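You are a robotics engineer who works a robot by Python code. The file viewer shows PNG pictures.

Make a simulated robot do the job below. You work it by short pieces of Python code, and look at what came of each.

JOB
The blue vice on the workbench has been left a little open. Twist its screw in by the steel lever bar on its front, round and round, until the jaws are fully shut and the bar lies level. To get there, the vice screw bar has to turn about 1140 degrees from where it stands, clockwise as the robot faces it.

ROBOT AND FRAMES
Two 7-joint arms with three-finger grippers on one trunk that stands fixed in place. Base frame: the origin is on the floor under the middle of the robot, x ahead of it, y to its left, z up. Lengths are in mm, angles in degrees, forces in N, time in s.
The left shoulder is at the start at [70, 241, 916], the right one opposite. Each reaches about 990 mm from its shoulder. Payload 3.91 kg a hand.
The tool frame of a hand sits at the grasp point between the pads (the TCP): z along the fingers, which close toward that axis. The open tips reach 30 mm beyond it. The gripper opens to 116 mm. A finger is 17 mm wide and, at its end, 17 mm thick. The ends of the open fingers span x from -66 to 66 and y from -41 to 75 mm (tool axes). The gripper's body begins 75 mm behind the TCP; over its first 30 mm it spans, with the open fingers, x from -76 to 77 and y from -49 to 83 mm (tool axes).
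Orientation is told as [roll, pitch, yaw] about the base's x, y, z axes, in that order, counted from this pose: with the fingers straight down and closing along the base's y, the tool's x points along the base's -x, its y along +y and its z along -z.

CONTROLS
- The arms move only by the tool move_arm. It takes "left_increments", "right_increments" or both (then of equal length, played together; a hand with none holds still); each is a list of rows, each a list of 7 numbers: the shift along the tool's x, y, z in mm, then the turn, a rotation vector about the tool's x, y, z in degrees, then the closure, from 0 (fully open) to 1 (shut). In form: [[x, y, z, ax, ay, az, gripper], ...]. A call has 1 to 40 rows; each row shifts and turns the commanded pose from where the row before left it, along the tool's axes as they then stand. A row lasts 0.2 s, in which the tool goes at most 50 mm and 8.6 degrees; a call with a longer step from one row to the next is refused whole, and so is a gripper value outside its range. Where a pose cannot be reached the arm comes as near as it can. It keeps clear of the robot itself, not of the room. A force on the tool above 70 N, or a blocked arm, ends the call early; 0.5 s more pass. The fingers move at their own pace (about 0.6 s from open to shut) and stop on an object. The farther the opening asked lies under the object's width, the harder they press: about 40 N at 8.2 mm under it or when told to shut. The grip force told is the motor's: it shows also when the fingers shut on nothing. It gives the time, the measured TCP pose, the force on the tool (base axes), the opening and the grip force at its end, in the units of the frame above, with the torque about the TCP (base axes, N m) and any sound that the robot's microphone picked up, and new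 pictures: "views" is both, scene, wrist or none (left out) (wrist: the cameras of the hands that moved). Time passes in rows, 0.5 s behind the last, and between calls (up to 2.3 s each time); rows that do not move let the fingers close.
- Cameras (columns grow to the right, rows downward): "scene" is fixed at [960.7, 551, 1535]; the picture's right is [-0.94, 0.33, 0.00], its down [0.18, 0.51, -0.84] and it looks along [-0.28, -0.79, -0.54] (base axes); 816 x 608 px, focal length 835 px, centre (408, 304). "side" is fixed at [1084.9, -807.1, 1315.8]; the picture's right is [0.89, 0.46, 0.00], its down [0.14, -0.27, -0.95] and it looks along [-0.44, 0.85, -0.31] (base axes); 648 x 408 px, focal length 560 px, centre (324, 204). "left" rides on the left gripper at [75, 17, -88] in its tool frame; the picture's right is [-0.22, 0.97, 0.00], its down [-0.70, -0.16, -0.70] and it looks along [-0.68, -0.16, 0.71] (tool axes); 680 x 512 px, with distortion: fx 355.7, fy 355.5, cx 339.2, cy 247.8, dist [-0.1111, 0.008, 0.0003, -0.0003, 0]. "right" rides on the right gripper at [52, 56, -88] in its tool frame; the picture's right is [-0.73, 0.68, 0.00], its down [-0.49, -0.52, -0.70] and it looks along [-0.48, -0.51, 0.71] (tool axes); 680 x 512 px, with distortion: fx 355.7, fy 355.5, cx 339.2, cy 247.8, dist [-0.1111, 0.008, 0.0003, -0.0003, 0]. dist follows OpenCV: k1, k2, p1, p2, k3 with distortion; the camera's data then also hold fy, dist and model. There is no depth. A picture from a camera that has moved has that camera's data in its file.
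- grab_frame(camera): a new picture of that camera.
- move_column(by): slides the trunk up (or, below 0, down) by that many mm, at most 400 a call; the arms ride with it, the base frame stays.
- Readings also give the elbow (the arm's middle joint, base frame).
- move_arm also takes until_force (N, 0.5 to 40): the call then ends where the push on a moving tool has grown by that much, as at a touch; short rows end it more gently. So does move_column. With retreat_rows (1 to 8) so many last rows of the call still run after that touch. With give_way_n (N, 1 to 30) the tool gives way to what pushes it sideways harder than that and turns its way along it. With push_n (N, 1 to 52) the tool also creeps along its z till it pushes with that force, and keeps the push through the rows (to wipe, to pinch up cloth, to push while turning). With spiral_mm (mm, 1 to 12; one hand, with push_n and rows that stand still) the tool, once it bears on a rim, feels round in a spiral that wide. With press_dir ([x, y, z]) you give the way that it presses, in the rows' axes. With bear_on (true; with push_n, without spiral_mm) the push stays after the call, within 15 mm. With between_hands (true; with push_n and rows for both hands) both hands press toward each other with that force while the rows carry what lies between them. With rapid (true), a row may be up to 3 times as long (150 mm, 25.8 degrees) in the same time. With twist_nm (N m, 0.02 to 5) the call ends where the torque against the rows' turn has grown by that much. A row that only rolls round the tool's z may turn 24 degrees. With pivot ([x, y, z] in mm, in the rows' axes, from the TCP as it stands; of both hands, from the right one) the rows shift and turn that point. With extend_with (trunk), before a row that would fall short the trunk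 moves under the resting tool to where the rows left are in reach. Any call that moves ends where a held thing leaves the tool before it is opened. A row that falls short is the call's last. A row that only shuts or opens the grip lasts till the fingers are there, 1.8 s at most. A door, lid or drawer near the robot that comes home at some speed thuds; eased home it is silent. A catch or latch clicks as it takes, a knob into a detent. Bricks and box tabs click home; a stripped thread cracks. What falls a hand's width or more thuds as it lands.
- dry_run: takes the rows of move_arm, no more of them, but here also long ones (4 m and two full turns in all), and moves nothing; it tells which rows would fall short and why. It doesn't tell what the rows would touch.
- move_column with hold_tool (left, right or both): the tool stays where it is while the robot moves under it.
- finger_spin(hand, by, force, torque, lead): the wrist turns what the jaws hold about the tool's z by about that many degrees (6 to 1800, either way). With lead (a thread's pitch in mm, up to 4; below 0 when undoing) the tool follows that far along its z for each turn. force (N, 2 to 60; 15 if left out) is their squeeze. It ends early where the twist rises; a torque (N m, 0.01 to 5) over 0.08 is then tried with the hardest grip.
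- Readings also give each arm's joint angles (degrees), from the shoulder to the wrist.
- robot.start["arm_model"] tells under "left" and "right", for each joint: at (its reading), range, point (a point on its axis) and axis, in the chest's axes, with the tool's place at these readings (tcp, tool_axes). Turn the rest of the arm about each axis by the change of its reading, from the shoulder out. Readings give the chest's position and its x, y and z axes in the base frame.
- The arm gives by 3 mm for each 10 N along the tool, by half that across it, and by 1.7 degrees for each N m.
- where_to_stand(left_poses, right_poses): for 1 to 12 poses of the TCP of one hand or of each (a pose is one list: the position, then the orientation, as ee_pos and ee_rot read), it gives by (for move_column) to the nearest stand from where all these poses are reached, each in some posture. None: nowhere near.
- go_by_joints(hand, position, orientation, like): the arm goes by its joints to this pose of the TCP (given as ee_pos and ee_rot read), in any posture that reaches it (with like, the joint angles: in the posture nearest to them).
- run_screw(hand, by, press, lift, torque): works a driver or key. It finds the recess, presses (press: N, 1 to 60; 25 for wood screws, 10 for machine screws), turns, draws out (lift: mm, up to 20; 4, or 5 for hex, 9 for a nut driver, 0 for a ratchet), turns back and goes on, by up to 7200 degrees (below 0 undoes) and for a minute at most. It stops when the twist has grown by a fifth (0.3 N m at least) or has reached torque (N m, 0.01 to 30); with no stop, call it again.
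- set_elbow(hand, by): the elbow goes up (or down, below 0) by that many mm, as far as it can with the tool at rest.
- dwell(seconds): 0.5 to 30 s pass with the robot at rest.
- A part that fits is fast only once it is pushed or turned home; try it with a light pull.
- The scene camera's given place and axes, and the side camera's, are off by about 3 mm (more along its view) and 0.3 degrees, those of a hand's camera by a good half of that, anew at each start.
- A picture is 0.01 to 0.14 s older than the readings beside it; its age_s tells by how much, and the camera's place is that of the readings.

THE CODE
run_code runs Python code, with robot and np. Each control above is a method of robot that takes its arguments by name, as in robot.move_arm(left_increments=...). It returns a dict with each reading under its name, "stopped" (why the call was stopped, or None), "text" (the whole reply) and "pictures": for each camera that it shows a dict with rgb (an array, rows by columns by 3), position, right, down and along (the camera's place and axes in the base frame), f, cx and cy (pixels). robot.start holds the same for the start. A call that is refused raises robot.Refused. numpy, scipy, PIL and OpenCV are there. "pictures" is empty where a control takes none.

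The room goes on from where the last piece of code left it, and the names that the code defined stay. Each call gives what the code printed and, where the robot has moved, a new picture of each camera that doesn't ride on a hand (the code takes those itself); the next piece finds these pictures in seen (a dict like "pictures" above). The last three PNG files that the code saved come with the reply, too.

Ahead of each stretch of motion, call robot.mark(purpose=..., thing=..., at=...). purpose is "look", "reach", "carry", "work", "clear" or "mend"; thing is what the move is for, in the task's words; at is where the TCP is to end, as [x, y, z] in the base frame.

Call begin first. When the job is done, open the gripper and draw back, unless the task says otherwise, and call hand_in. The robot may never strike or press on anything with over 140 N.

Request:
begin()

```text
The code runs in /workdir/runs/start0.
time_s: 0.0
left_ee_pos: [611.4, 182.6, 1195.0]
left_ee_rot: [0.1, -0.1, 0.0]
left_contact_force: [0.7, 0.6, -0.7]
left_wrist_torque: [0.0, 0.01, 0.0]
left_width: 116.1
left_gripper_force: 0.0
left_joint angles: [151.9, 1.9, 18.8, 38.1, 53.6, -153.8, 76.1]
left_elbow: [273.0, 243.7, 1229.8]
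right_ee_pos: [609.3, -369.8, 1194.3]
right_ee_rot: [0.2, 0.0, 0.0]
right_contact_force: [0.4, -0.5, -0.2]
right_wrist_torque: [0.01, -0.03, -0.01]
right_width: 116.3
right_gripper_force: 0.1
right_joint angles: [150.7, 14.2, 12.6, 33.9, 88.1, 160.7, 103.3]
right_elbow: [272.7, -323.7, 1216.3]
trunk travel left (down, up): [-453.0, 387.0]
chest position: [3.7, -1.1, 914.7]
chest axes: [[1.0, 0.0, -0.004], [0.0, 1.0, 0.0006], [0.004, -0.0006, 1.0]]
at 0 s; pictures: scene, side
```

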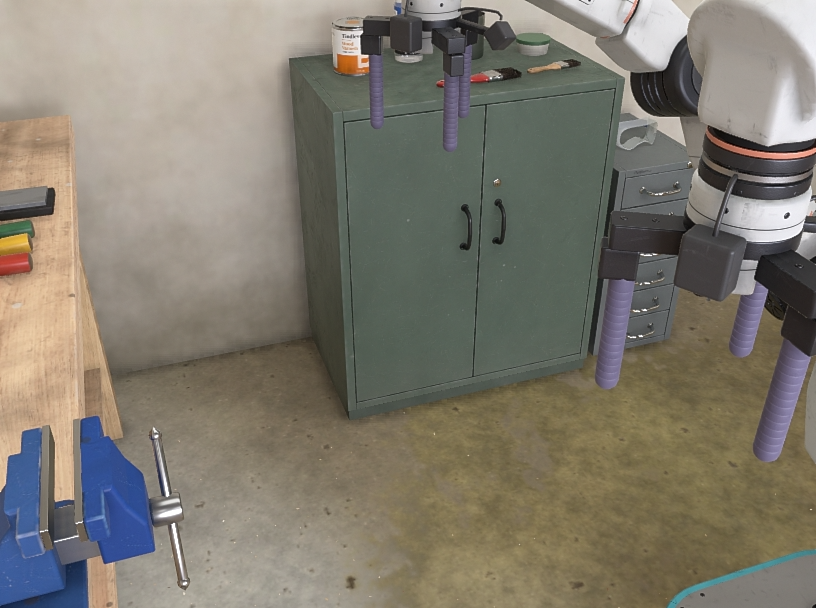

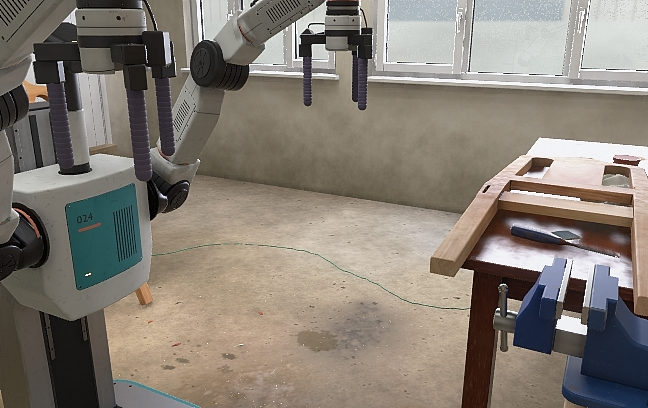

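```python
from PIL import Image
import cv2
print(robot.start.keys())
print(robot.start['arm_model'])
P={}
for c in ['scene','side','left','right']:
    r=robot.grab_frame(camera=c)
    P[c]=r['pictures'][c]
    print(c,{k:v for k,v in P[c].items() if k!='rgb'})
def crop(p,box,s,name):
    im=Image.fromarray(p['rgb']).crop(box)
    im=im.resize((im.width*s,im.height*s),Image.BICUBIC); im.save(name)
crop(P['scene'],(0,400,220,608),5,'a.png')
crop(P['side'],(470,240,648,408),6,'b.png')
Image.fromarray(np.hstack([P['left']['rgb'],P['right']['rgb']])).save('c.png')
```

```text
dict_keys(['stopped', 'text', 'time_s', 'left_ee_pos', 'left_ee_rot', 'left_contact_force', 'left_wrist_torque', 'left_width', 'left_gripper_force', 'left_joint angles', 'left_elbow', 'right_ee_pos', 'right_ee_rot', 'right_contact_force', 'right_wrist_torque', 'right_width', 'right_gripper_force', 'right_joint angles', 'right_elbow', 'trunk travel left (down, up)', 'chest position', 'chest axes', 'pictures', 'arm_model'])
{'left': {'at': [151.95, 1.86, 18.83, 38.06, 53.61, -153.8, 76.08], 'range': [[-66.0, 170.0], [-23.0, 147.0], [-147.0, 147.0], [2.0, 144.0], [-164.0, 164.0], [-164.0, 164.0], [-172.0, 172.0]], 'point': [[66.3, 165.6, 0.5], [66.3, 241.6, 0.5], [118.1, 245.2, 98.6], [266.3, 243.3, 313.6], [364.7, 230.6, 396.0], [599.7, 184.7, 509.8], [600.1, 184.7, 454.8]], 'axis': [[0.0, -1.0, 0.0006], [-0.8844, 0.0003, 0.4667], [-0.4665, -0.033, -0.8839], [0.2711, 0.9459, -0.1784], [-0.8863, 0.1731, -0.4295], [-0.8443, -0.208, 0.4939], [-0.0076, 0.0006, 1.0]], 'slides': [False, False, False, False, False, False, False], 'tcp': [601.4, 184.6, 284.8], 'tool_axes': [[-1.0, 0.0, -0.0076], [0.0, 1.0, -0.0006], [0.0076, -0.0006, -1.0]]}, 'right': {'at': [150.75, 14.19, 12.57, 33.93, 88.07, 160.7, 103.29], 'range':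 [[-66.0, 170.0], [-23.0, 147.0], [-147.0, 147.0], [2.0, 144.0], [-164.0, 164.0], [-164.0, 164.0], [-172.0, 172.0]], 'point': [[66.3, -164.5, 0.7], [66.3, -240.4, 0.8], [118.5, -267.6, 94.9], [269.0, -324.1, 300.7], [363.7, -344.9, 385.7], [597.3, -367.6, 509.0], [597.8, -367.5, 454.0]], 'axis': [[0.0, -1.0, 0.0006], [0.8744, -0.0003, -0.4851], [0.4703, -0.2447, 0.8479], [-0.0741, 0.9465, 0.3142], [0.8811, -0.0854, 0.4652], [0.8471, 0.1992, -0.4927], [0.0087, 0.0006, -1.0]], 'slides': [False, False, False, False, False, False, False], 'tcp': [599.3, -367.4, 284.0], 'tool_axes': [[-1.0, 0.0002, -0.0087], [0.0002, 1.0, 0.0006], [0.0087, 0.0006, -1.0]]}}
scene {'position': array([ 960.7,  551. , 1535. ]), 'right': array([-0.9431,  0.3325,  0.    ]), 'down': array([ 0.1792,  0.5083, -0.8423]), 'along': array([-0.28  , -0.7944, -0.539 ]), 'f': 835.2, 'cx': 408.0, 'cy': 304.0, 'age_s': 0.023}
side {'position': array([1084.9, -807.1, 1315.8]), 'right': array([0.8893, 0.4573, 0.    ]), 'down': array([ 0.1402, -0.2726, -0.9519]), 'along': array([-0.4353,  0.8465, -0.3065]), 'f': 560.5, 'cx': 324.0, 'cy': 204.0, 'age_s': 0.026}
left {'position': array([ 535.3,  200.8, 1283.1]), 'right': array([0.2234, 0.9747, 0.0016]), 'down': array([ 0.6958, -0.1606,  0.7   ]), 'along': array([ 0.6826, -0.1553, -0.7141]), 'f': 355.7, 'cx': 339.2, 'cy': 247.8, 'fy': 355.5, 'dist': array([-0.1111,  0.008 ,  0.0003, -0.0003,  0.    ]), 'model': 'radial', 'age_s': 0.04}
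right {'position': array([ 555.8, -312.2, 1281.5]), 'right': array([0.7333, 0.68  , 0.002 ]), 'down': array([ 0.4854, -0.5255,  0.6989]), 'along': array([ 0.4762, -0.5115, -0.7153]), 'f': 355.7, 'cx': 339.2, 'cy': 247.8, 'fy': 355.5, 'dist': array([-0.1111,  0.008 ,  0.0003, -0.0003,  0.    ]), 'model': 'radial', 'age_s': 0.034}
at 0 s; pictures: a.png, b.png, c.png
```

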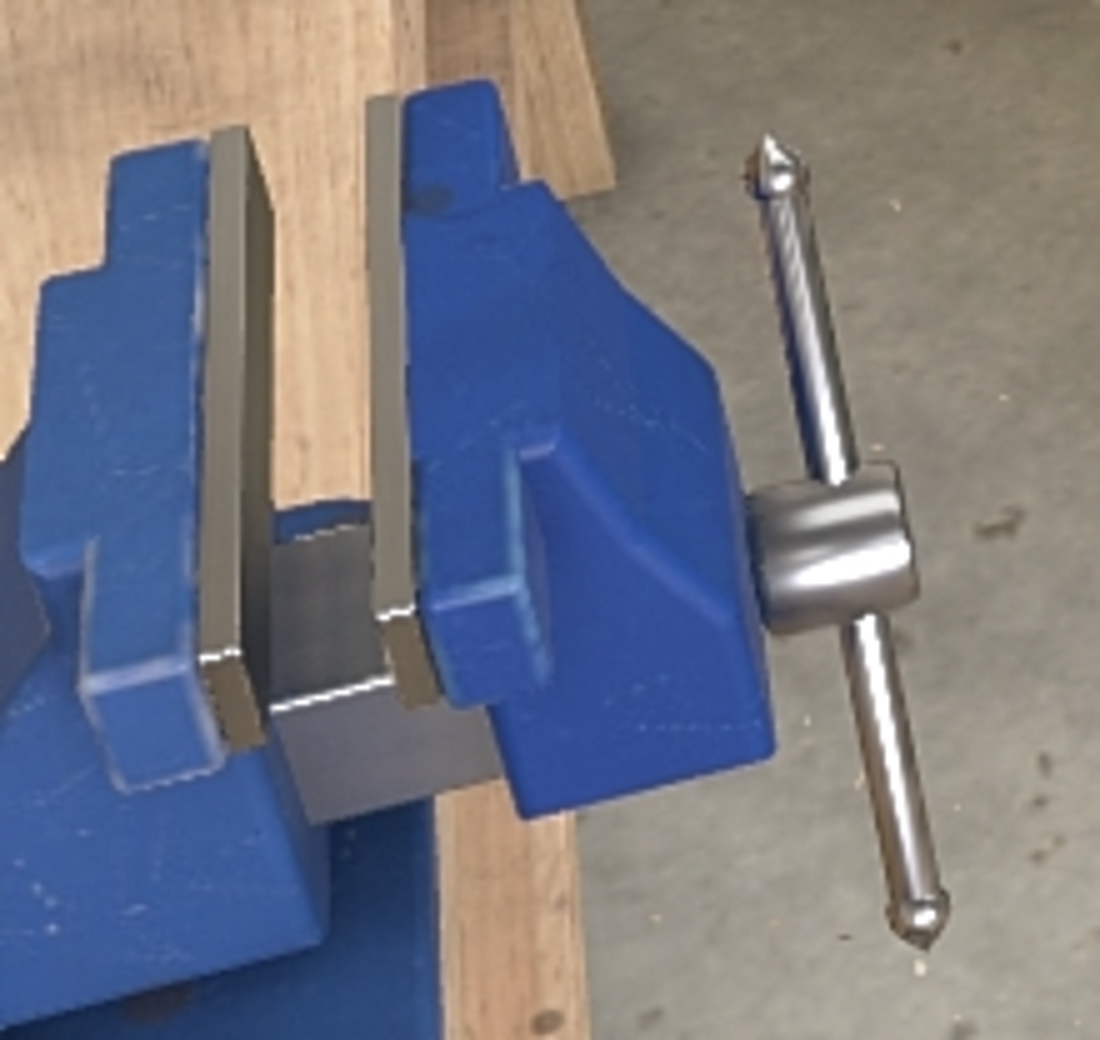

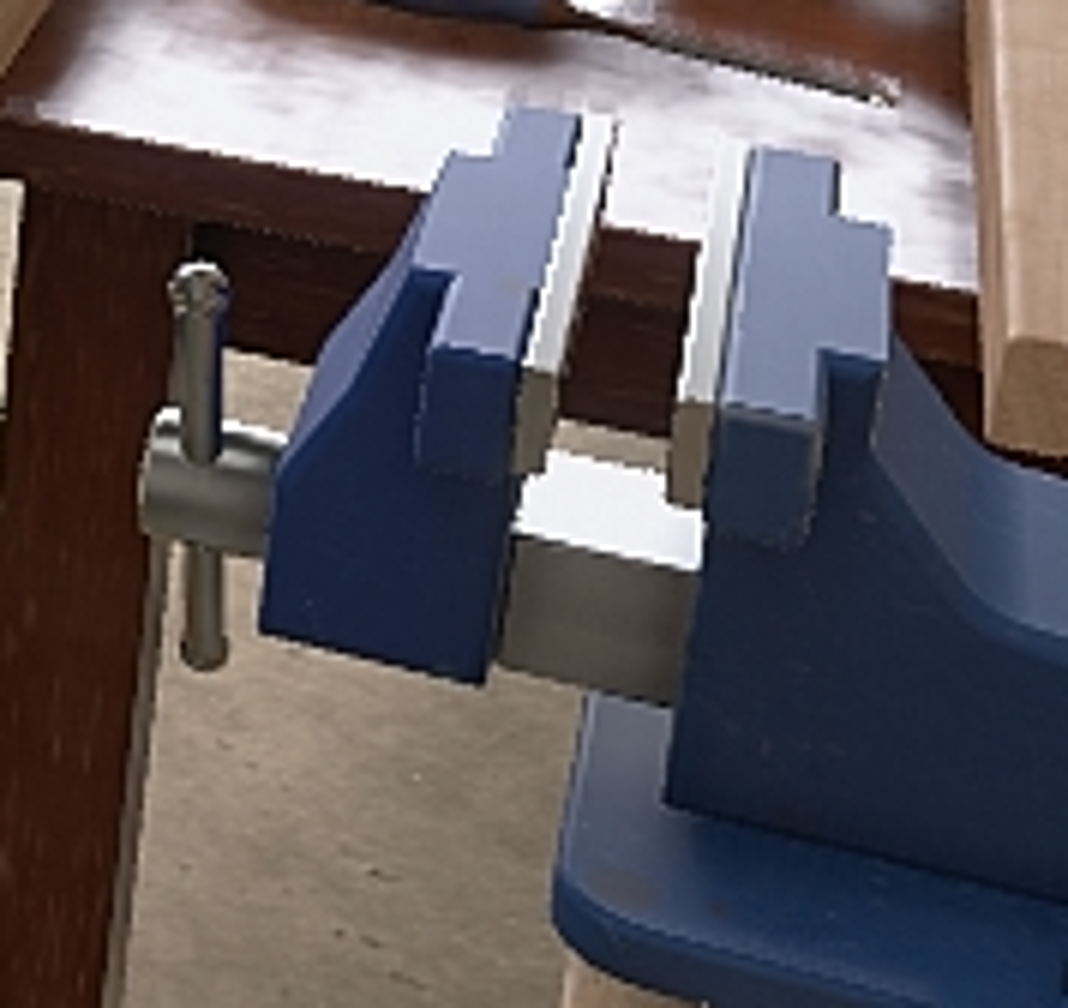

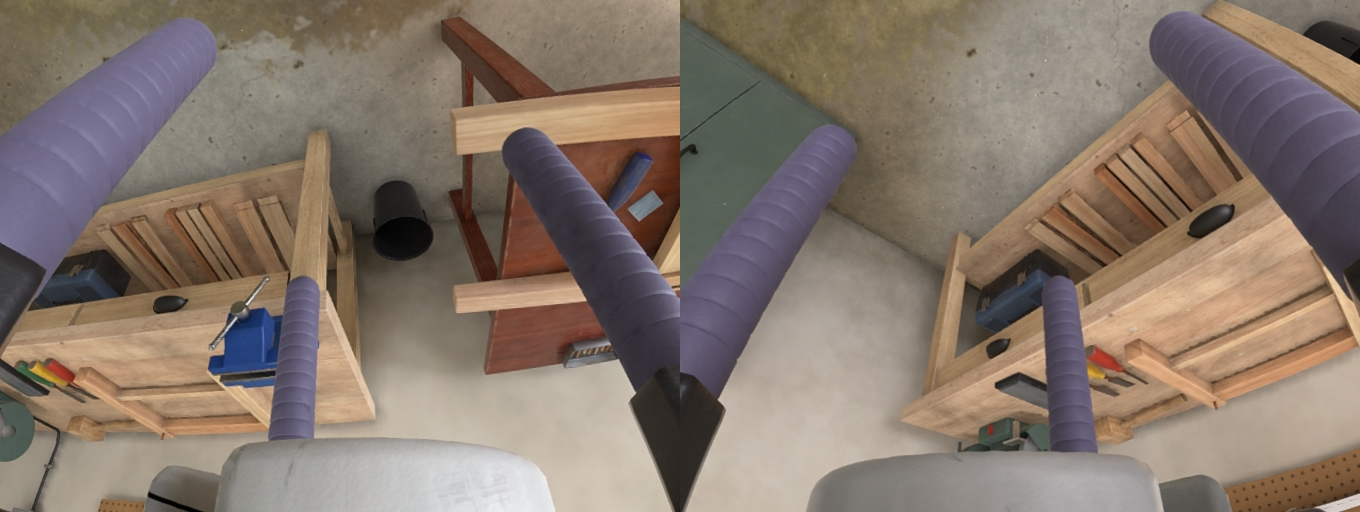

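```python
crop(P['left'],(190,260,300,400),8,'a.png')
def ray(p,uv):
    u,v=uv
    if 'dist' in p:
        K=np.array([[p['f'],0,p['cx']],[0,p['fy'],p['cy']],[0,0,1]])
        x,y=cv2.undistortPoints(np.array([[[u,v]]],float),K,np.array(p['dist']))[0,0]
    else:
        x,y=(u-p['cx'])/p['f'],(v-p['cy'])/p['f']
    d=p['along']+x*p['right']+y*p['down']
    return np.array(p['position']),d/np.linalg.norm(d)
def proj(p,X):
    d=np.array(X)-p['position']
    x,y=d@p['right']/(d@p['along']),d@p['down']/(d@p['along'])
    if 'dist' in p:
        k1,k2,p1,p2,k3=p['dist']; r2=x*x+y*y
        s=1+k1*r2+k2*r2*r2
        x,y=x*s+2*p1*x*y+p2*(r2+2*x*x),y*s+p1*(r2+2*y*y)+2*p2*x*y
        return np.array([p['cx']+p['f']*x,p['cy']+p['fy']*y])
    return np.array([p['cx']+p['f']*x,p['cy']+p['f']*y])
def tri(obs):
    A=np.zeros((3,3));b=np.zeros(3)
    for p,uv in obs:
        o,d=ray(p,uv);M=np.eye(3)-np.outer(d,d);A+=M;b+=M@o
    X=np.linalg.solve(A,b)
    return X,[np.round(proj(p,X)-uv,1) for p,uv in obs]
sc=lambda x,y:(P['scene'],(x/5-.5,400+y/5-.5))
sd=lambda x,y:(P['side'],(470+x/6-.5,240+y/6-.5))
for n,o in dict(top=[sc(776,174),sd(200,291)],bot=[sc(919,917),sd(204,648)],hub=[sc(850,548),sd(203,490)],hubface=[sc(908,530),sd(152,470)],
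  mj_r=[sc(368,97),sd(557,372)],mj_l=[sc(380,612),sd(616,118)],fj_r=[sc(246,126),sd(677,400)],fj_l=[sc(238,652),sd(720,145)]).items():
    print(n,*tri(o))
```

```text
top [ 989.08834706 -113.87976965  988.59981934] [array([-0.8,  0.3]), array([-0.6, -0.1])]
bot [988.94813027 -38.54816579 857.73217457] [array([-0.6,  0.2]), array([-0.4, -0.1])]
hub [989.14319664 -77.48942971 921.70739258] [array([-1.1,  0.4]), array([-0.8, -0.2])]
hubface [977.51729106 -76.73159991 923.50438983] [array([-0.9,  0.3]), array([-0.6, -0.1])]
mj_r [1061.90083732 -147.13222752 1002.05755541] [array([-1.4,  0.3]), array([-1.1, -0.1])]
mj_l [1061.87138778   -6.68201673 1002.23842724] [array([-1.7,  0.4]), array([-1. , -0.1])]
fj_r [1084.10049326 -147.09096686 1001.21848543] [array([-1.1,  0.2]), array([-0.8, -0. ])]
fj_l [1084.52492959   -7.43841907 1000.22796641] [array([-1.4,  0.2]), array([-0.9, -0. ])]
at 0 s; pictures: a.png
```

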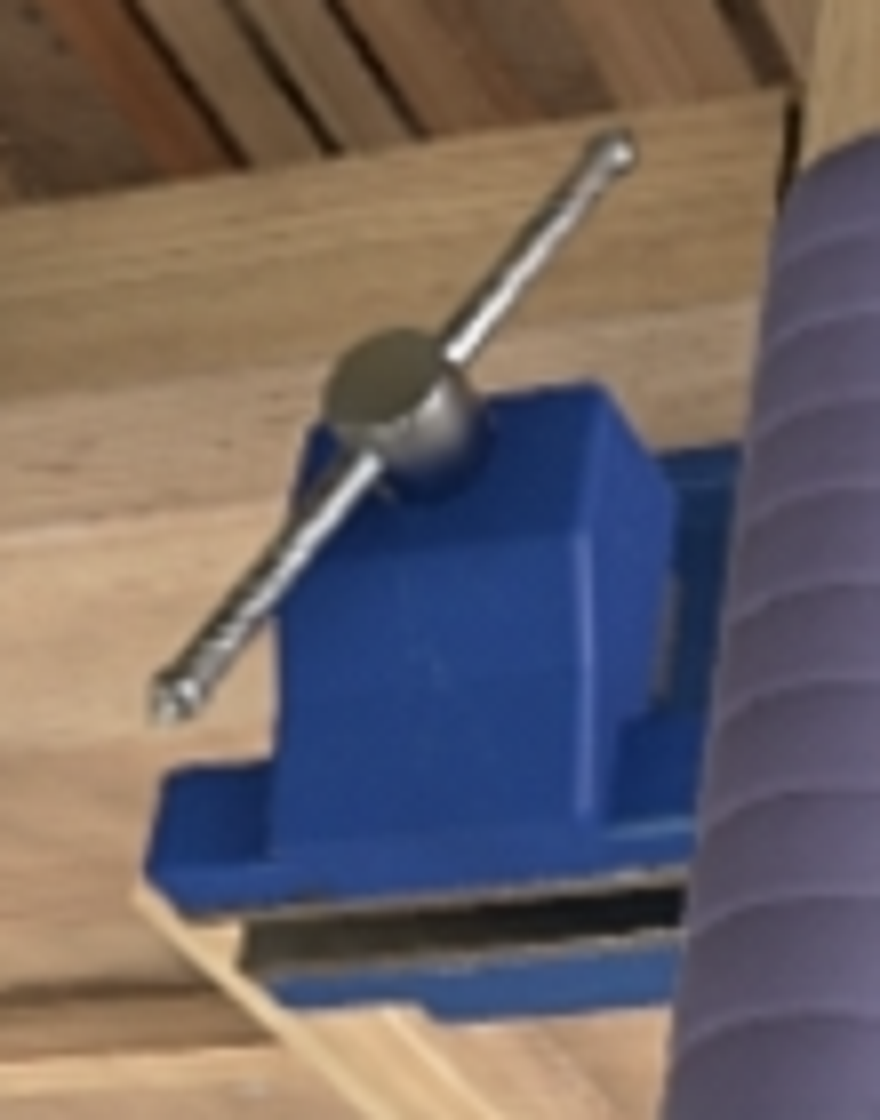

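```python
from scipy.spatial.transform import Rotation as Rot, Slerp
np.set_printoptions(precision=2,suppress=True)
lf=lambda x,y:(P['left'],(190+x/8-.5,260+y/8-.5))
for n,o in dict(top=[sc(776,174),sd(200,291),lf(178,697)],bot=[sc(919,917),sd(204,648),lf(611,155)],hubface=[sc(908,530),sd(152,470),lf(386,380)],
   body_bl=[sc(775,755),lf(598,383)],body_br=[sd(260,632),lf(312,428)],body_tl=[sc(738,625),lf(583,532)],body_tr=[sd(276,480),lf(283,570)]).items():
    print(n,*tri(o))
def onplane(o,ax,val):
    a,d=ray(*o);return a+d*(val-a[ax])/d[ax]
for z in (820,840,860):
    print(z,'bench edge',onplane(sc(578,900),2,z),'plate',onplane(sc(437,900),2,z),onplane(sd(560,860),2,z))
R0=np.diag([-1.,1,-1])
def Rof(rpy): return Rot.from_euler('xyz',rpy,degrees=True).as_matrix()@R0
def rows_from(p,R,poses):
    rows=[]
    for q,S,g in poses:
        rows.append([*map(float,R.T@(q-p)),*map(float,Rot.from_matrix(R.T@S).as_rotvec(degrees=True)),float(g)]);p,R=q,S
    return rows
C=np.array([989.,-76.3,923.]);RAD=58.
def circ(a,dx): return np.array([C[0]-30+11+dx,C[1]-RAD*np.sin(np.radians(a)),C[2]+RAD*np.cos(np.radians(a))])
print(robot.where_to_stand(right_poses=[[*map(float,circ(a,22)),0,-90,0] for a in range(0,360,45)])['text'])
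p0=np.array(robot.start['right_ee_pos']);Rs=Rof(robot.start['right_ee_rot']);Rw=Rof([0,-90,0]);print(Rw)
poses=[(circ(0,-60),Rw,1),(circ(0,0),Rw,1)]+[(circ(a,a/360*7),Rw,1) for a in np.linspace(0,1150,37)[1:]]
r=robot.dry_run(right_increments=rows_from(p0,Rs,poses));print(r)
```

```text
top [ 989.17 -115.5   989.18] [array([-1.1, -1.2]), array([-0.7, -0. ]), array([ 0.7, -0.6])]
bot [988.96 -39.73 858.06] [array([-0.8, -0.9]), array([-0.5,  0.1]), array([ 0.6, -0.2])]
hubface [977.58 -77.51 923.81] [array([-1.1, -0.4]), array([-0.6, -0.1]), array([ 0.4, -0.3])]
body_bl [1007.94  -43.27  908.09] [array([-0.3, -0.7]), array([ 0.3, -0.3])]
body_br [1009.82 -114.19  909.73] [array([-0.3,  0.2]), array([0.2, 0.2])]
body_tl [1008.77  -40.95  946.65] [array([-0.4, -1.1]), array([ 0.4, -0.5])]
body_tr [1009.72 -112.94  947.23] [array([ 0., -0.]), array([-0., -0.])]
820 bench edge [1056.86  -99.66  820.  ] plate [1084.73 -109.49  820.  ] [1075.45  -31.66  820.  ]
840 bench edge [1054.17  -81.46  840.  ] plate [1081.26  -91.01  840.  ] [1075.83  -62.94  840.  ]
860 bench edge [1051.48  -63.26  860.  ] plate [1077.79  -72.54  860.  ] [1076.21  -94.22  860.  ]
by: None
[[-0.  0.  1.]
 [ 0.  1.  0.]
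 [-1.  0. -0.]]
{'stopped': None, 'text': 'right hand would fall short: row 1, 2, 3, 4, 5, 6, 7, 8, 9, 10, 11, 12, 13, 14, 15, 16, 17, 18, 19, 20, 21, 22, 23, 24, 25, 26, 27, 28, 29, 30, 31, 32, 33, 34, 35, 36, 37, 38 (row 1: joint 5, 7 at its end (1 is at the shoulder); short by 236.0 mm and 46.0 degrees; another posture of the arm reaches the last pose; with extend_with the robot looks for a place from which the rows are in reach)', 'right hand would fall short': 'row 1, 2, 3, 4, 5, 6, 7, 8, 9, 10, 11, 12, 13, 14, 15, 16, 17, 18, 19, 20, 21, 22, 23, 24, 25, 26, 27, 28, 29, 30, 31, 32, 33, 34, 35, 36, 37, 38 (row 1: joint 5, 7 at its end (1 is at the shoulder); short by 236.0 mm and 46.0 degrees; another posture of the arm reaches the last pose; with extend_with the robot looks for a place from which the rows are in reach)', 'pictures': {}}
at 0 s; pictures: scene, side
```

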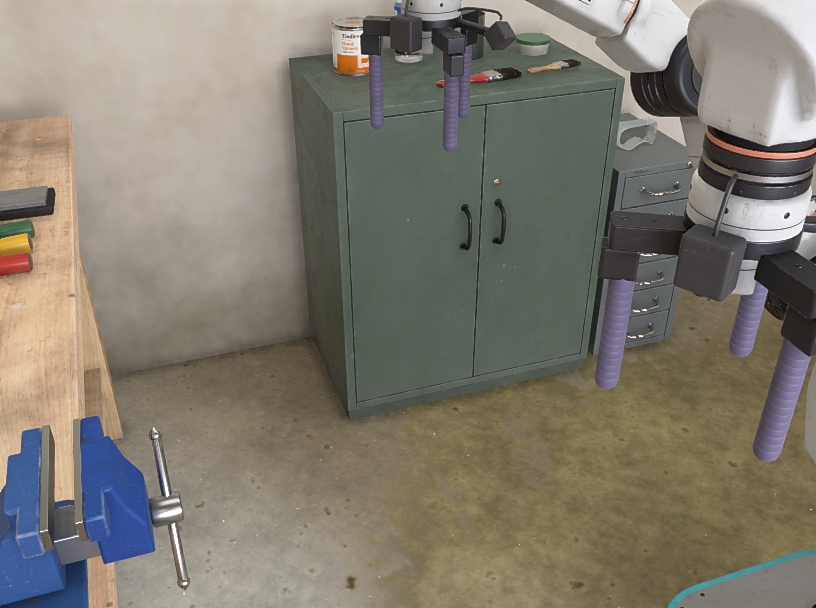

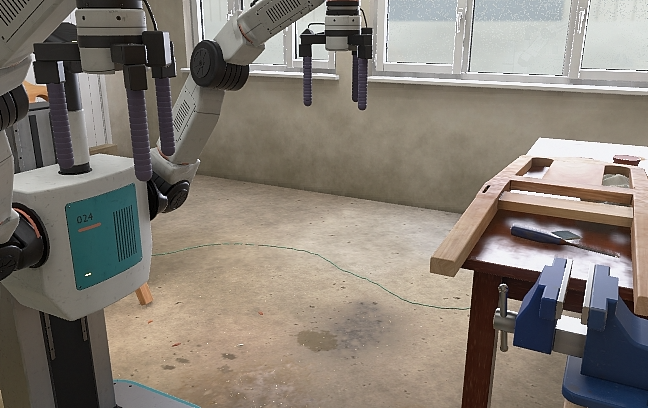

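```python
from scipy.optimize import least_squares
M=robot.start['arm_model']['right']
CH=np.array(robot.start['chest position']);CA=np.array(robot.start['chest axes']).T
def fk(q,M=M,full=False):
    R=np.eye(3);t=np.zeros(3);pts=[];axs=[]
    for i in range(7):
        a=np.array(M['axis'][i]);a/=np.linalg.norm(a);p=np.array(M['point'][i])
        pts.append(CH+CA@(R@p+t));axs.append(CA@R@a)
        Ri=Rot.from_rotvec(a*np.radians(q[i]-M['at'][i])).as_matrix()
        t=R@(p-Ri@p)+t;R=R@Ri
    X=CH+CA@(R@np.array(M['tcp'])+t);S=CA@R@np.array(M['tool_axes']).T
    return (X,S,pts,axs) if full else (X,S)
q0=np.array(robot.start['right_joint angles']);print(fk(q0))
lo,hi=np.array(M['range']).T
def ik(X,S,qi,w=0.02,qref=None):
    qref=qi if qref is None else qref
    def f(q):
        x,s=fk(q);return np.r_[x-X,5*Rot.from_matrix(S.T@s).as_rotvec(degrees=True),w*(q-qref)]
    r=least_squares(f,np.clip(qi,lo+1.1,hi-1.1),bounds=(lo+1,hi-1),max_nfev=60)
    return r.x,np.linalg.norm(r.fun[:6])
rng=np.random.default_rng(0)
for i in range(25):
    q,e=ik(circ(0,0),Rw,rng.uniform(lo,hi))
    if e<1:print(q.round(0),fk(q,full=True)[2][3].round(0))
for a in range(0,360,45):
    print(a,[robot.where_to_stand(right_poses=[[*map(float,circ(a,dx)),0,-90,0]])['text'] for dx in (-60,0,22)])
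```

```text
(array([ 604.4 , -368.54, 1195.8 ]), array([[-1., -0.,  0.],
       [-0.,  1.,  0.],
       [-0.,  0., -1.]]))
[  83.   13.  116.   57.  -14.   50. -127.] [ 436. -296.  883.]
[  75.    7.  134.   57.  -21.   49. -140.] [ 433. -267.  841.]
[  95.   16.   90.   57. -159.  -49.   96.] [ 433. -311.  950.]
[  85.   14.  112.   57.  -13.   50. -124.] [ 436. -300.  894.]
[111.  11.  58.  57.   8.  44. -85.] [ 420. -287. 1032.]
[121.   2.  33.  57.  18.  38. -63.] [ 402. -236. 1081.]
[121.   1.  31.  57.  18.  38. -62.] [ 401. -232. 1084.]
[  82.   13.  117.   57.  -15.   50. -128.] [ 436. -294.  880.]
[125. -22. -11.  57.  26.  24. -14.] [ 370. -109. 1089.]
[123.  -3.  23.  57.  21.  35. -54.] [ 395. -211. 1093.]
[  82.   12.  118.   57.  -15.   50. -129.] [ 436. -293.  877.]
[  98.   16.   85.   57. -157.  -48.  100.] [ 432. -310.  963.]
[  88.   15.  105.   57.  -10.   50. -120.] [ 436. -306.  910.]
[  90.   15.  102.   57. -163.  -49.   89.] [ 436. -308.  919.]
[ 123.   -3.   23.   57. -141.  -35.  145.] [ 394. -209. 1093.]
0 ['by: 0.0', 'by: 0.0', 'by: 0.0']
45 ['by: 0.0', 'by: 0.0', 'by: 0.0']
90 ['by: 0.0', 'by: 0.0', 'by: 0.0']
135 ['by: 0.0', 'by: 0.0', 'by: 0.0']
180 ['by: 0.0', 'by: 0.0', 'by: 0.0']
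225 ['by: 0.0', 'by: 0.0', 'by: None']
270 ['by: 0.0', 'by: 0.0', 'by: None']
315 ['by: 0.0', 'by: 0.0', 'by: None']
at 0 s; pictures: scene, side
```

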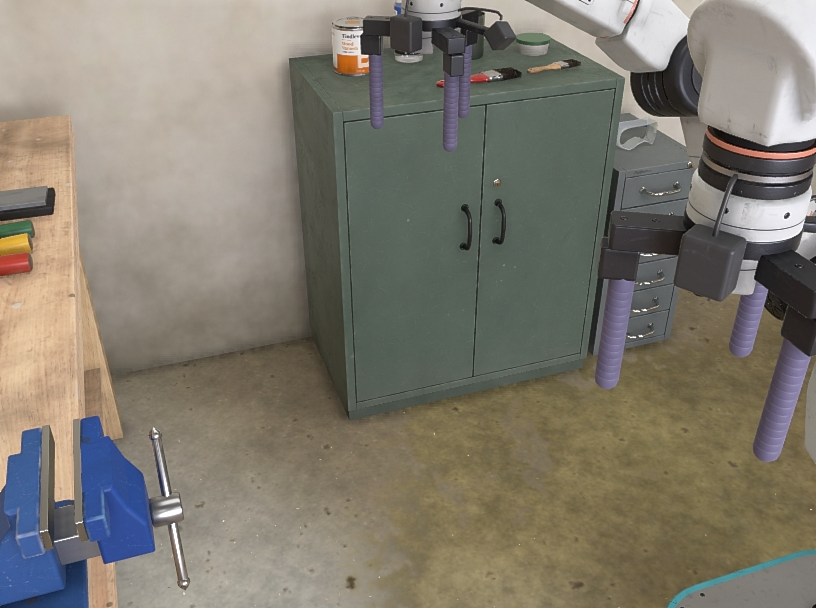

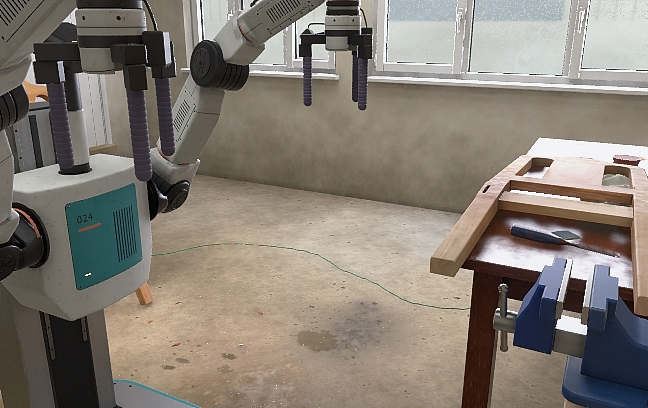

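```python
C=np.array([989.1,-77.3,923.6]);RAD=55.
def Rwork(yaw,roll): return Rot.from_euler('z',yaw,degrees=True).as_matrix()@Rof([0,-90,0])@Rot.from_euler('z',roll,degrees=True).as_matrix()
def approach(Rw,goal,n):
    qg,e=ik(goal,Rw,np.array([112,15,55,65,8,50,60.]))
    off=p0-fk(q0)[0];poses=[]
    for u in np.linspace(0,1,n+1)[1:]:
        s=0.5*u+0.5*(3*u*u-2*u**3)
        X,S=fk(q0+(qg-q0)*s);S=Rot.from_matrix(S).as_matrix()
        poses.append((X+off*(1-s),S,min(1,s*1.25)))
    poses[-1]=(goal,Rw,1)
    return poses,qg
for yaw,roll in ((0,150),(0,90),(6,150),(6,90)):
    Rw=Rwork(yaw,roll)
    poses,qg=approach(Rw,circ(-5,-55),12)
    poses+=[(circ(0,0),Rw,1)]+[(circ(a,min(26,a/360*26)),Rw,1) for a in np.linspace(0,810,28)[1:]]
    r=robot.dry_run(right_increments=rows_from(p0,Rs,poses));print(yaw,roll,qg.round(0),r['text'])
    q=qg
    for a in range(0,361,90):
        q,e=ik(circ(a,23),Rw,q);print('  ',a,q.round(0),round(e,1))
print(np.array([p[0] for p in poses[:12]]))
```

```text
0 150 [116.  17.  58.  74.   3.  55.  65.] every row is in reach
   0 [108.   8.  60.  48.  10.  40.  63.] 0.0
   90 [104.  15.  61.  54.  -2.  40.  71.] 0.0
   180 [99.  9. 60. 49. -6. 43. 74.] 0.0
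   270 [101.   2.  62.  43.   4.  43.  65.] 0.0
   360 [107.   9.  63.  48.   9.  40.  61.] 0.0
0 90 [128.   6.  34.  74.  12.  48.  27.] every row is in reach
   0 [116.   1.  35.  48.  20.  34.  23.] 0.0
   90 [113.   8.  36.  54.   5.  37.  32.] 0.0
   180 [107.   1.  36.  49.   5.  41.  32.] 0.0
   270 [109.  -4.  38.  43.  17.  39.  21.] 0.0
   360 [115.   2.  39.  48.  19.  35.  20.] 0.0
6 150 [114.  21.  60.  75.   1.  48.  67.] every row is in reach
   0 [107.  11.  62.  50.   7.  32.  67.] 0.0
   90 [102.  19.  65.  55.  -6.  32.  74.] 0.0
   180 [ 97.  12.  65.  51. -12.  36.  77.] 0.0
   270 [101.   6.  65.  45.   0.  36.  68.] 0.0
   360 [106.  12.  65.  50.   7.  32.  64.] 0.0
6 90 [128.   9.  35.  75.   4.  43.  34.] every row is in reach
   0 [116.   4.  36.  50.  11.  28.  33.] 0.0
   90 [112.  11.  39.  55.  -5.  31.  40.] 0.0
   180 [107.   5.  39.  51.  -5.  36.  39.] 0.0
   270 [109.  -1.  39.  45.   9.  33.  30.] 0.0
   360 [115.   5.  39.  50.  11.  28.  30.] 0.0
[[ 619.24 -392.14 1176.04]
 [ 633.96 -420.05 1158.99]
 [ 655.83 -447.84 1148.47]
 [ 687.92 -467.42 1146.38]
 [ 731.61 -469.92 1149.88]
 [ 784.12 -448.68 1152.17]
 [ 838.09 -402.22 1145.7 ]
 [ 883.97 -335.57 1125.86]
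 [ 914.23 -258.79 1093.21]
 [ 926.59 -183.51 1052.85]
 [ 924.49 -119.42 1012.17]
 [ 915.1   -72.51  978.39]]
at 0 s; pictures: scene, side
```

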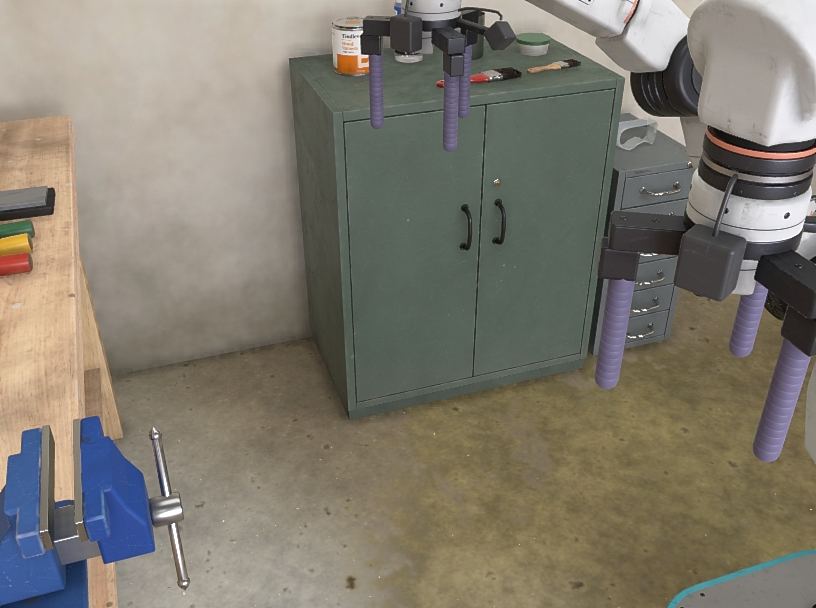

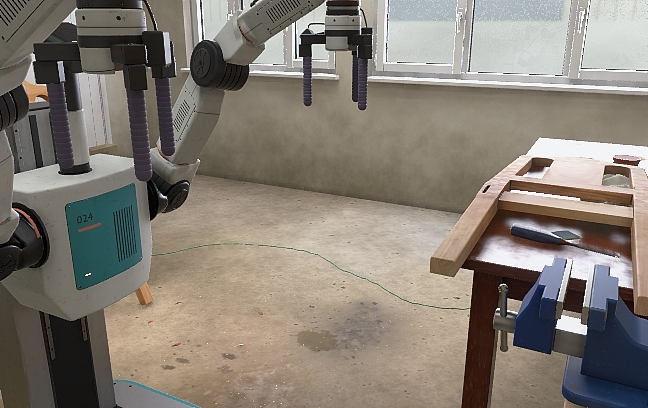

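```python
def direct(Rw,goal,n):
    sl=Slerp([0,1],Rot.from_matrix([Rs,Rw]));poses=[]
    v=np.minimum(1,np.minimum(np.arange(1,n+1),np.arange(n,0,-1))/3.);ss=np.cumsum(v)/v.sum()
    c1=p0+(goal-p0)/3;c2=goal+np.array([-100,-50,35])
    for s in ss:
        X=(1-s)**3*p0+3*(1-s)**2*s*c1+3*(1-s)*s*s*c2+s**3*goal
        poses.append((X,sl(min(s,1)).as_matrix(),min(1,s*1.2)))
    return poses
for roll in (90,120,150):
    Rw=Rwork(0,roll);ang=Rot.from_matrix(Rs.T@Rw).magnitude()*180/np.pi
    n=int(np.ceil(ang/8.0))+2
    poses=direct(Rw,circ(-3,-50),n)
    pp=poses+[(circ(0,0),Rw,1)]+[(circ(a,min(25,a/180*25)),Rw,1) for a in np.linspace(0,450,16)[1:]]
    print(roll,ang,n,robot.dry_run(right_increments=rows_from(p0,Rs,pp))['text'])
    q=q0
    for i,(X,S,g) in enumerate(poses):
        q,e=ik(X,S,q)
        if i%2==1 or i==n-1:print('   ',X.round(0),q.round(0),round(e,1))
```

```text
90 119.88459720212664 17 right hand would fall short: row 6, 7, 8, 9, 10, 11, 12, 13, 14, 15, 16, 17, 18, 27 (row 6: joint 5, 7 at its end (1 is at the shoulder); short by 11.0 mm and 3.0 degrees; another posture of the arm reaches the last pose; with extend_with the robot looks for a place from which the rows are in reach)
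    [ 630. -350. 1179.] [150.  19.  25.  38.  97. 144. 129.] 0.0
    [ 672. -306. 1148.] [151.  27.  38.  53. 110. 115. 168.] 0.0
    [ 714. -261. 1114.] [157.  11.   3.  61. 163.  87. 171.] 19.6
    [ 756. -215. 1081.] [145.  14.  12.  48. 163.  86. 171.] 97.9
    [ 797. -172. 1049.] [117.   7.  19.   3. 163. 100. 171.] 154.7
    [ 839. -132. 1020.] [106.   7.  53.   3. 163.  69. 171.] 195.6
    [880. -99. 996.] [ 96. -15. 146.   3. 163. -28. 146.] 164.1
    [913. -78. 981.] [ 96. -15. 146.   3. 163. -30. 155.] 115.3
    [920. -74. 979.] [ 95. -16. 140.   3. 160. -30. 165.] 107.5
120 138.45948490645185 20 right hand would fall short: row 7, 8, 9, 10, 11, 12, 13, 14, 15, 16, 17, 18, 19, 20, 21, 31 (row 7: joint 5, 7 at its end (1 is at the shoulder); short by 23.0 mm and 6.0 degrees; another posture of the arm reaches the last pose; with extend_with the robot looks for a place from which the rows are in reach)
    [ 627. -353. 1182.] [149.  17.  21.  35.  95. 150. 122.] 0.0
    [ 661. -317. 1156.] [149.  25.  35.  46. 109. 125. 160.] 0.0
    [ 696. -280. 1128.] [157.  12.   2.  57. 161.  97. 171.] 0.0
    [ 731. -241. 1100.] [144.  13.   6.  42. 163. 103. 171.] 71.4
    [ 766. -204. 1073.] [120.  10.  10.   3. 163. 119. 171.] 127.4
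    [ 801. -168. 1046.] [112.  12.  34.   3. 163. 102. 171.] 186.9
    [ 835. -135. 1022.] [ 99.   9.  75.   3. 163.  68. 171.] 219.3
    [ 870. -107. 1002.] [ 96. -13. 146.   3. 163. -19. 166.] 185.4
    [903. -84. 985.] [ 95. -13. 146.   3. 163. -17. 171.] 133.6
    [920. -74. 979.] [ 94. -12. 146.   3. 163. -15. 171.] 122.3
150 158.77048635139556 22 right hand would fall short: row 7, 8, 9, 10, 11, 12, 13, 14, 15, 16, 17, 18, 19, 20, 21, 22, 23, 25, 26, 27, 32, 33, 38 (row 7: joint 5, 7 at its end (1 is at the shoulder); short by 10.0 mm and 3.0 degrees; another posture of the arm reaches the last pose; with extend_with the robot looks for a place from which the rows are in reach)
    [ 625. -355. 1183.] [148.  16.  18.  32.  93. 157. 116.] 0.0
    [ 656. -323. 1160.] [147.  22.  31.  39. 108. 135. 152.] 0.0
    [ 688. -289. 1135.] [152.  16.   8.  50. 151. 110. 171.] 0.0
    [ 719. -255. 1110.] [141.  13.   2.  34. 163. 117. 171.] 54.8
    [ 750. -221. 1085.] [120.  12.   5.   3. 163. 133. 171.] 110.3
    [ 782. -188. 1061.] [114.  15.  24.   3. 163. 122. 171.] 180.7
    [ 813. -156. 1038.] [101.  15.  65.   3. 163.  94. 171.] 233.2
    [ 844. -128. 1017.] [ 90.   0. 125.   3. 163.  37. 171.] 235.8
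    [ 875. -103.  999.] [ 91.  -7. 146.   3. 163.  11. 171.] 190.7
    [905. -83. 984.] [ 89.  -6. 146.   3. 163.  16. 171.] 179.7
    [920. -74. 979.] [ 89.  -6. 146.   3. 163.  18. 171.] 189.2
at 0 s; pictures: scene, side
```

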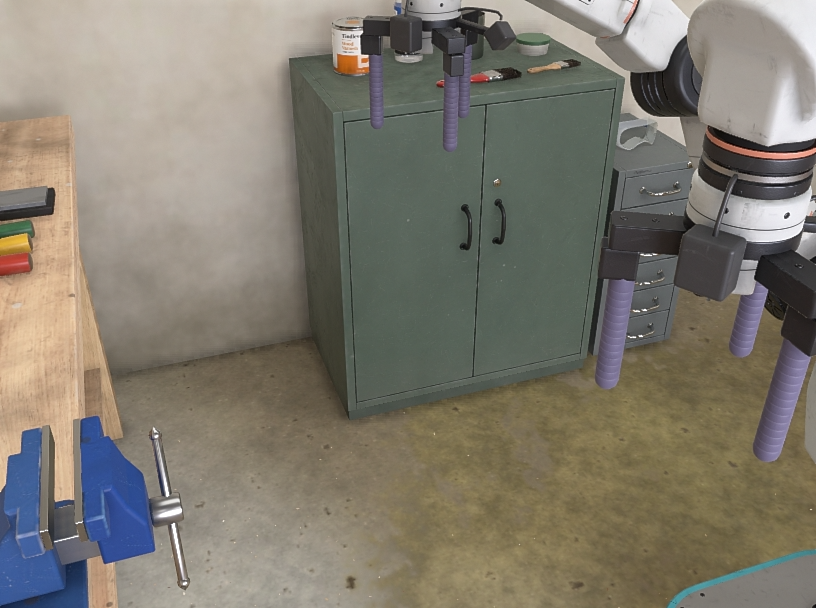

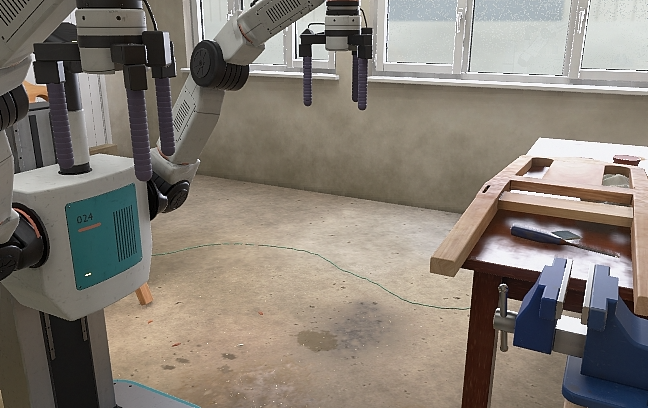

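```python
def blend(Rw,goal,n,b):
    qg,e=ik(goal,Rw,np.array([112,18,60,70,0,55,40.]))
    ss=np.linspace(0,1,201);F=[fk(q0+(qg-q0)*s) for s in ss];off=p0-F[0][0]
    c1=p0+(goal-p0)/3;c2=goal+np.array([-100,-50,35])
    XS=np.array([(1-b)*((1-s)**3*p0+3*(1-s)**2*s*c1+3*(1-s)*s*s*c2+s**3*goal)+b*(f[0]+off*(1-s)) for s,f in zip(ss,F)])
    RS=Rot.from_matrix([f[1] for f in F])
    d=np.maximum(np.linalg.norm(np.diff(XS,axis=0),axis=1)/50,(RS[:-1].inv()*RS[1:]).magnitude()*180/np.pi/8.6)
    L=np.r_[0,np.cumsum(d)]
    if n is None:n=int(np.ceil(L[-1]/0.95))+2
    v=np.minimum(1,np.minimum(np.arange(1,n+1),np.arange(n,0,-1))/3.);u=np.interp(np.cumsum(v)/v.sum()*L[-1],L,ss)
    sl=Slerp(ss,RS)
    poses=[(np.array([np.interp(s,ss,XS[:,k]) for k in range(3)]),sl(s).as_matrix(),min(1,s*1.2)) for s in u]
    poses[-1]=(goal,Rw,1);return poses
for roll in (90,120):
  for b in (0,0.35):
    Rw=Rwork(0,roll)
    poses=blend(Rw,circ(-3,-50),None,b);n=len(poses)
    pp=poses+[(circ(0,0),Rw,1)]+[(circ(a,min(25,a/180*25)),Rw,1) for a in np.linspace(0,405,10)[1:]]
    print(roll,b,n,robot.dry_run(right_increments=rows_from(p0,Rs,pp))['text'])
    q=q0
    for i,(X,S,g) in enumerate(poses):
        q,e=ik(X,S,q)
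        if i%2==1 or i==n-1:print('   ',X.round(0),S[:,2],q.round(0),round(e,1))
```

```text
Traceback (most recent call last):
  File "code7", line 20, in <module>
    print(roll,b,n,robot.dry_run(right_increments=rows_from(p0,Rs,pp))['text'])
                   ~~~~~~~~~~~~~^^^^^^^^^^^^^^^^^^^^^^^^^^^^^^^^^^^^^^
Refused: the rows must be a list of 1 to 40 entries
at 0 s; pictures: none, as the robot has not moved
```

```python
for roll in (30,60,90,120):
  for b in (0,0.35):
    Rw=Rwork(0,roll)
    poses=blend(Rw,circ(-3,-50),None,b);n=len(poses)
    pp=poses[1:-1:2]+[poses[-1],(circ(0,0),Rw,1)]+[(circ(a,min(25,a/180*25)),Rw,1) for a in np.linspace(0,405,10)[1:]]
    print(roll,b,n,robot.dry_run(right_increments=rows_from(p0,Rs,pp))['text'])
    q=q0
    for i,(X,S,g) in enumerate(poses):
        q,e=ik(X,S,q)
        if i%4==3 or i==n-1:print('   ',X.round(0),S[:,2],q.round(0),round(e,1))
```

```text
30 0 38 every row is in reach
    [ 639. -341. 1173.] [-0.04 -0.28 -0.96] [146.   6.  10.  32.  84. 155.  89.] 0.0
    [ 676. -301. 1144.] [-0.05 -0.61 -0.79] [141.  -3.  11.  36.  79. 144.  77.] 0.0
    [ 712. -262. 1115.] [ 0.02 -0.84 -0.55] [138. -10.  11.  41.  74. 132.  66.] 0.0
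    [ 747. -224. 1087.] [ 0.16 -0.95 -0.28] [136. -15.  11.  48.  69. 120.  55.] 0.0
    [ 781. -188. 1061.] [ 0.36 -0.93 -0.04] [135. -19.  11.  56.  63. 108.  44.] 0.0
    [ 815. -155. 1036.] [ 0.57 -0.81  0.13] [134. -21.  10.  64.  56.  94.  33.] 0.0
    [ 848. -125. 1015.] [ 0.78 -0.6   0.2 ] [135. -22.   9.  71.  48.  79.  23.] 0.0
    [880. -99. 996.] [ 0.93 -0.34  0.17] [136. -21.   6.  75.  38.  61.  14.] 0.0
    [912. -79. 981.] [ 1.   -0.06  0.04] [135. -19.   2.  74.  24.  40.   8.] 0.0
    [920. -74. 979.] [ 1.  0. -0.] [135. -17.   2.  73.  19.  35.   7.] 0.0
30 0.35 38 every row is in reach
    [ 634. -363. 1172.] [-0.04 -0.28 -0.96] [147.   8.  11.  34.  84. 153.  91.] 0.0
    [ 669. -349. 1150.] [-0.05 -0.61 -0.79] [144.   2.  12.  39.  79. 139.  79.] 0.0
    [ 706. -329. 1134.] [ 0.02 -0.84 -0.55] [142.  -4.  12.  46.  73. 127.  67.] 0.0
    [ 746. -300. 1119.] [ 0.16 -0.95 -0.28] [140.  -8.  12.  53.  67. 114.  56.] 0.0
    [ 787. -264. 1103.] [ 0.36 -0.93 -0.04] [138. -12.  11.  59.  61. 102.  44.] 0.0
    [ 827. -221. 1083.] [ 0.57 -0.81  0.13] [138. -15.  10.  66.  54.  88.  33.] 0.0
    [ 864. -175. 1057.] [ 0.78 -0.6   0.2 ] [137. -16.   8.  71.  47.  73.  23.] 0.0
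    [ 894. -128. 1025.] [ 0.93 -0.34  0.17] [136. -18.   5.  73.  37.  57.  13.] 0.0
    [916. -84. 988.] [ 1.   -0.06  0.04] [135. -18.   3.  73.  24.  39.   8.] 0.0
    [920. -74. 979.] [ 1.  0. -0.] [135. -17.   2.  73.  19.  35.   7.] 0.0
60 0 35 every row is in reach
    [ 641. -338. 1171.] [-0.05 -0.28 -0.96] [145.   5.   9.  31.  83. 157.  87.] 0.0
    [ 681. -296. 1140.] [-0.05 -0.6  -0.79] [140.  -3.  10.  34.  79. 145.  75.] 0.0
    [ 720. -254. 1109.] [ 0.04 -0.83 -0.56] [137. -10.  12.  40.  75. 131.  66.] 0.0
    [ 758. -213. 1079.] [ 0.22 -0.92 -0.32] [136. -15.  14.  48.  70. 117.  57.] 0.0
    [ 795. -174. 1051.] [ 0.45 -0.89 -0.1 ] [135. -17.  15.  58.  64. 102.  48.] 0.0
    [ 831. -139. 1025.] [ 0.68 -0.73  0.04] [136. -18.  15.  66.  56.  86.  39.] 0.0
    [ 867. -109. 1003.] [ 0.87 -0.48  0.09] [136. -17.  13.  73.  46.  68.  32.] 0.0
    [902. -84. 985.] [ 0.99 -0.16  0.05] [135. -15.  10.  75.  31.  48.  28.] 0.0
    [920. -74. 979.] [ 1.  0. -0.] [134. -12.   9.  73.  19.  38.  28.] 0.0
60 0.35 35 every row is in reach
    [ 637. -362. 1168.] [-0.05 -0.28 -0.96] [146.   8.  11.  33.  84. 153.  90.] 0.0
    [ 676. -347. 1142.] [-0.05 -0.6  -0.79] [143.   2.  12.  39.  79. 139.  79.] 0.0
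    [ 717. -324. 1121.] [ 0.04 -0.83 -0.56] [141.  -3.  14.  46.  74. 125.  69.] 0.0
    [ 761. -293. 1101.] [ 0.22 -0.92 -0.32] [139.  -7.  14.  53.  68. 111.  58.] 0.0
    [ 805. -252. 1081.] [ 0.45 -0.89 -0.1 ] [138. -10.  15.  61.  62.  96.  49.] 0.0
    [ 848. -205. 1057.] [ 0.68 -0.73  0.04] [137. -12.  14.  67.  54.  81.  39.] 0.0
    [ 884. -152. 1028.] [ 0.87 -0.48  0.09] [136. -13.  12.  72.  44.  64.  31.] 0.0
    [ 911. -100.  996.] [ 0.99 -0.16  0.05] [135. -13.  10.  73.  30.  47.  27.] 0.0
    [920. -74. 979.] [ 1.  0. -0.] [134. -11.  10.  73.  19.  38.  27.] 0.0
90 0 33 every row is in reach
    [ 643. -337. 1170.] [-0.06 -0.28 -0.96] [144.   5.   8.  29.  83. 159.  85.] 0.0
    [ 685. -292. 1137.] [-0.05 -0.59 -0.8 ] [139.  -4.  10.  32.  79. 146.  75.] 0.0
    [ 726. -248. 1105.] [ 0.07 -0.81 -0.59] [137. -10.  14.  39.  76. 130.  68.] 0.0
    [ 765. -205. 1073.] [ 0.27 -0.89 -0.36] [136. -13.  17.  49.  71. 114.  62.] 0.0
    [ 804. -165. 1044.] [ 0.52 -0.84 -0.17] [136. -15.  19.  59.  65.  97.  56.] 0.0
    [ 843. -129. 1018.] [ 0.76 -0.65 -0.04] [137. -15.  19.  68.  56.  80.  51.] 0.0
    [882. -98. 995.] [ 0.93 -0.36  0.02] [136. -12.  17.  74.  42.  60.  48.] 0.0
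    [917. -76. 980.] [ 1.   -0.03  0.  ] [134.  -8.  15.  73.  20.  42.  50.] 0.0
    [920. -74. 979.] [ 1.  0. -0.] [133.  -7.  15.  73.  18.  40.  50.] 0.0
90 0.35 33 every row is in reach
    [ 640. -361. 1165.] [-0.06 -0.28 -0.96] [145.   8.  10.  33.  84. 154.  89.] 0.0
    [ 681. -345. 1134.] [-0.05 -0.59 -0.8 ] [142.   2.  13.  38.  79. 139.  80.] 0.0
    [ 726. -320. 1108.] [ 0.07 -0.81 -0.59] [140.  -2.  15.  46.  75. 123.  72.] 0.0
    [ 773. -285. 1084.] [ 0.27 -0.89 -0.36] [138.  -6.  17.  54.  69. 108.  65.] 0.0
    [ 820. -241. 1060.] [ 0.52 -0.84 -0.17] [137.  -8.  18.  62.  62.  92.  57.] 0.0
    [ 862. -189. 1034.] [ 0.76 -0.65 -0.04] [136.  -9.  18.  68.  53.  75.  51.] 0.0
    [ 897. -131. 1007.] [ 0.93 -0.36  0.02] [135.  -9.  17.  72.  40.  57.  47.] 0.0
    [919. -79. 981.] [ 1.   -0.03  0.  ] [133.  -7.  15.  73.  20.  42.  49.] 0.0
    [920. -74. 979.] [ 1.  0. -0.] [133.  -7.  15.  73.  17.  40.  49.] 0.0
120 0 30 every row is in reach
    [ 645. -334. 1168.] [-0.06 -0.29 -0.96] [143.   3.   5.  28.  84. 161.  83.] 0.0
    [ 691. -285. 1132.] [-0.04 -0.61 -0.79] [138.  -5.   9.  31.  81. 145.  76.] 0.0
    [ 735. -237. 1097.] [ 0.11 -0.81 -0.58] [137. -10.  15.  40.  78. 126.  73.] 0.0
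    [ 779. -191. 1063.] [ 0.36 -0.86 -0.36] [137. -13.  20.  52.  73. 107.  70.] 0.0
    [ 822. -148. 1031.] [ 0.64 -0.74 -0.19] [137. -13.  22.  64.  64.  87.  67.] 0.0
    [ 865. -110. 1004.] [ 0.88 -0.48 -0.07] [137. -11.  22.  72.  51.  67.  67.] 0.0
    [909. -80. 983.] [ 0.99 -0.1  -0.01] [134.  -6.  19.  74.  26.  46.  73.] 0.0
    [920. -74. 979.] [ 1.  0. -0.] [132.  -4.  19.  73.  17.  42.  75.] 0.0
120 0.35 30 every row is in reach
    [ 643. -360. 1160.] [-0.06 -0.29 -0.96] [144.   7.  10.  32.  83. 154.  89.] 0.0
    [ 690. -339. 1123.] [-0.04 -0.61 -0.79] [141.   2.  14.  38.  79. 137.  83.] 0.0
    [ 740. -309. 1092.] [ 0.11 -0.81 -0.58] [139.  -2.  18.  47.  75. 119.  77.] 0.0
    [ 792. -268. 1064.] [ 0.36 -0.86 -0.36] [137.  -4.  21.  56.  68. 102.  72.] 0.0
    [ 842. -215. 1036.] [ 0.64 -0.74 -0.19] [137.  -5.  22.  65.  60.  84.  68.] 0.0
    [ 885. -154. 1009.] [ 0.88 -0.48 -0.07] [135.  -6.  22.  71.  47.  64.  66.] 0.0
    [915. -90. 984.] [ 0.99 -0.1  -0.01] [133.  -4.  20.  73.  25.  46.  71.] 0.0
    [920. -74. 979.] [ 1.  0. -0.] [132.  -3.  21.  73.  16.  43.  73.] 0.0
at 0 s; pictures: scene, side
```

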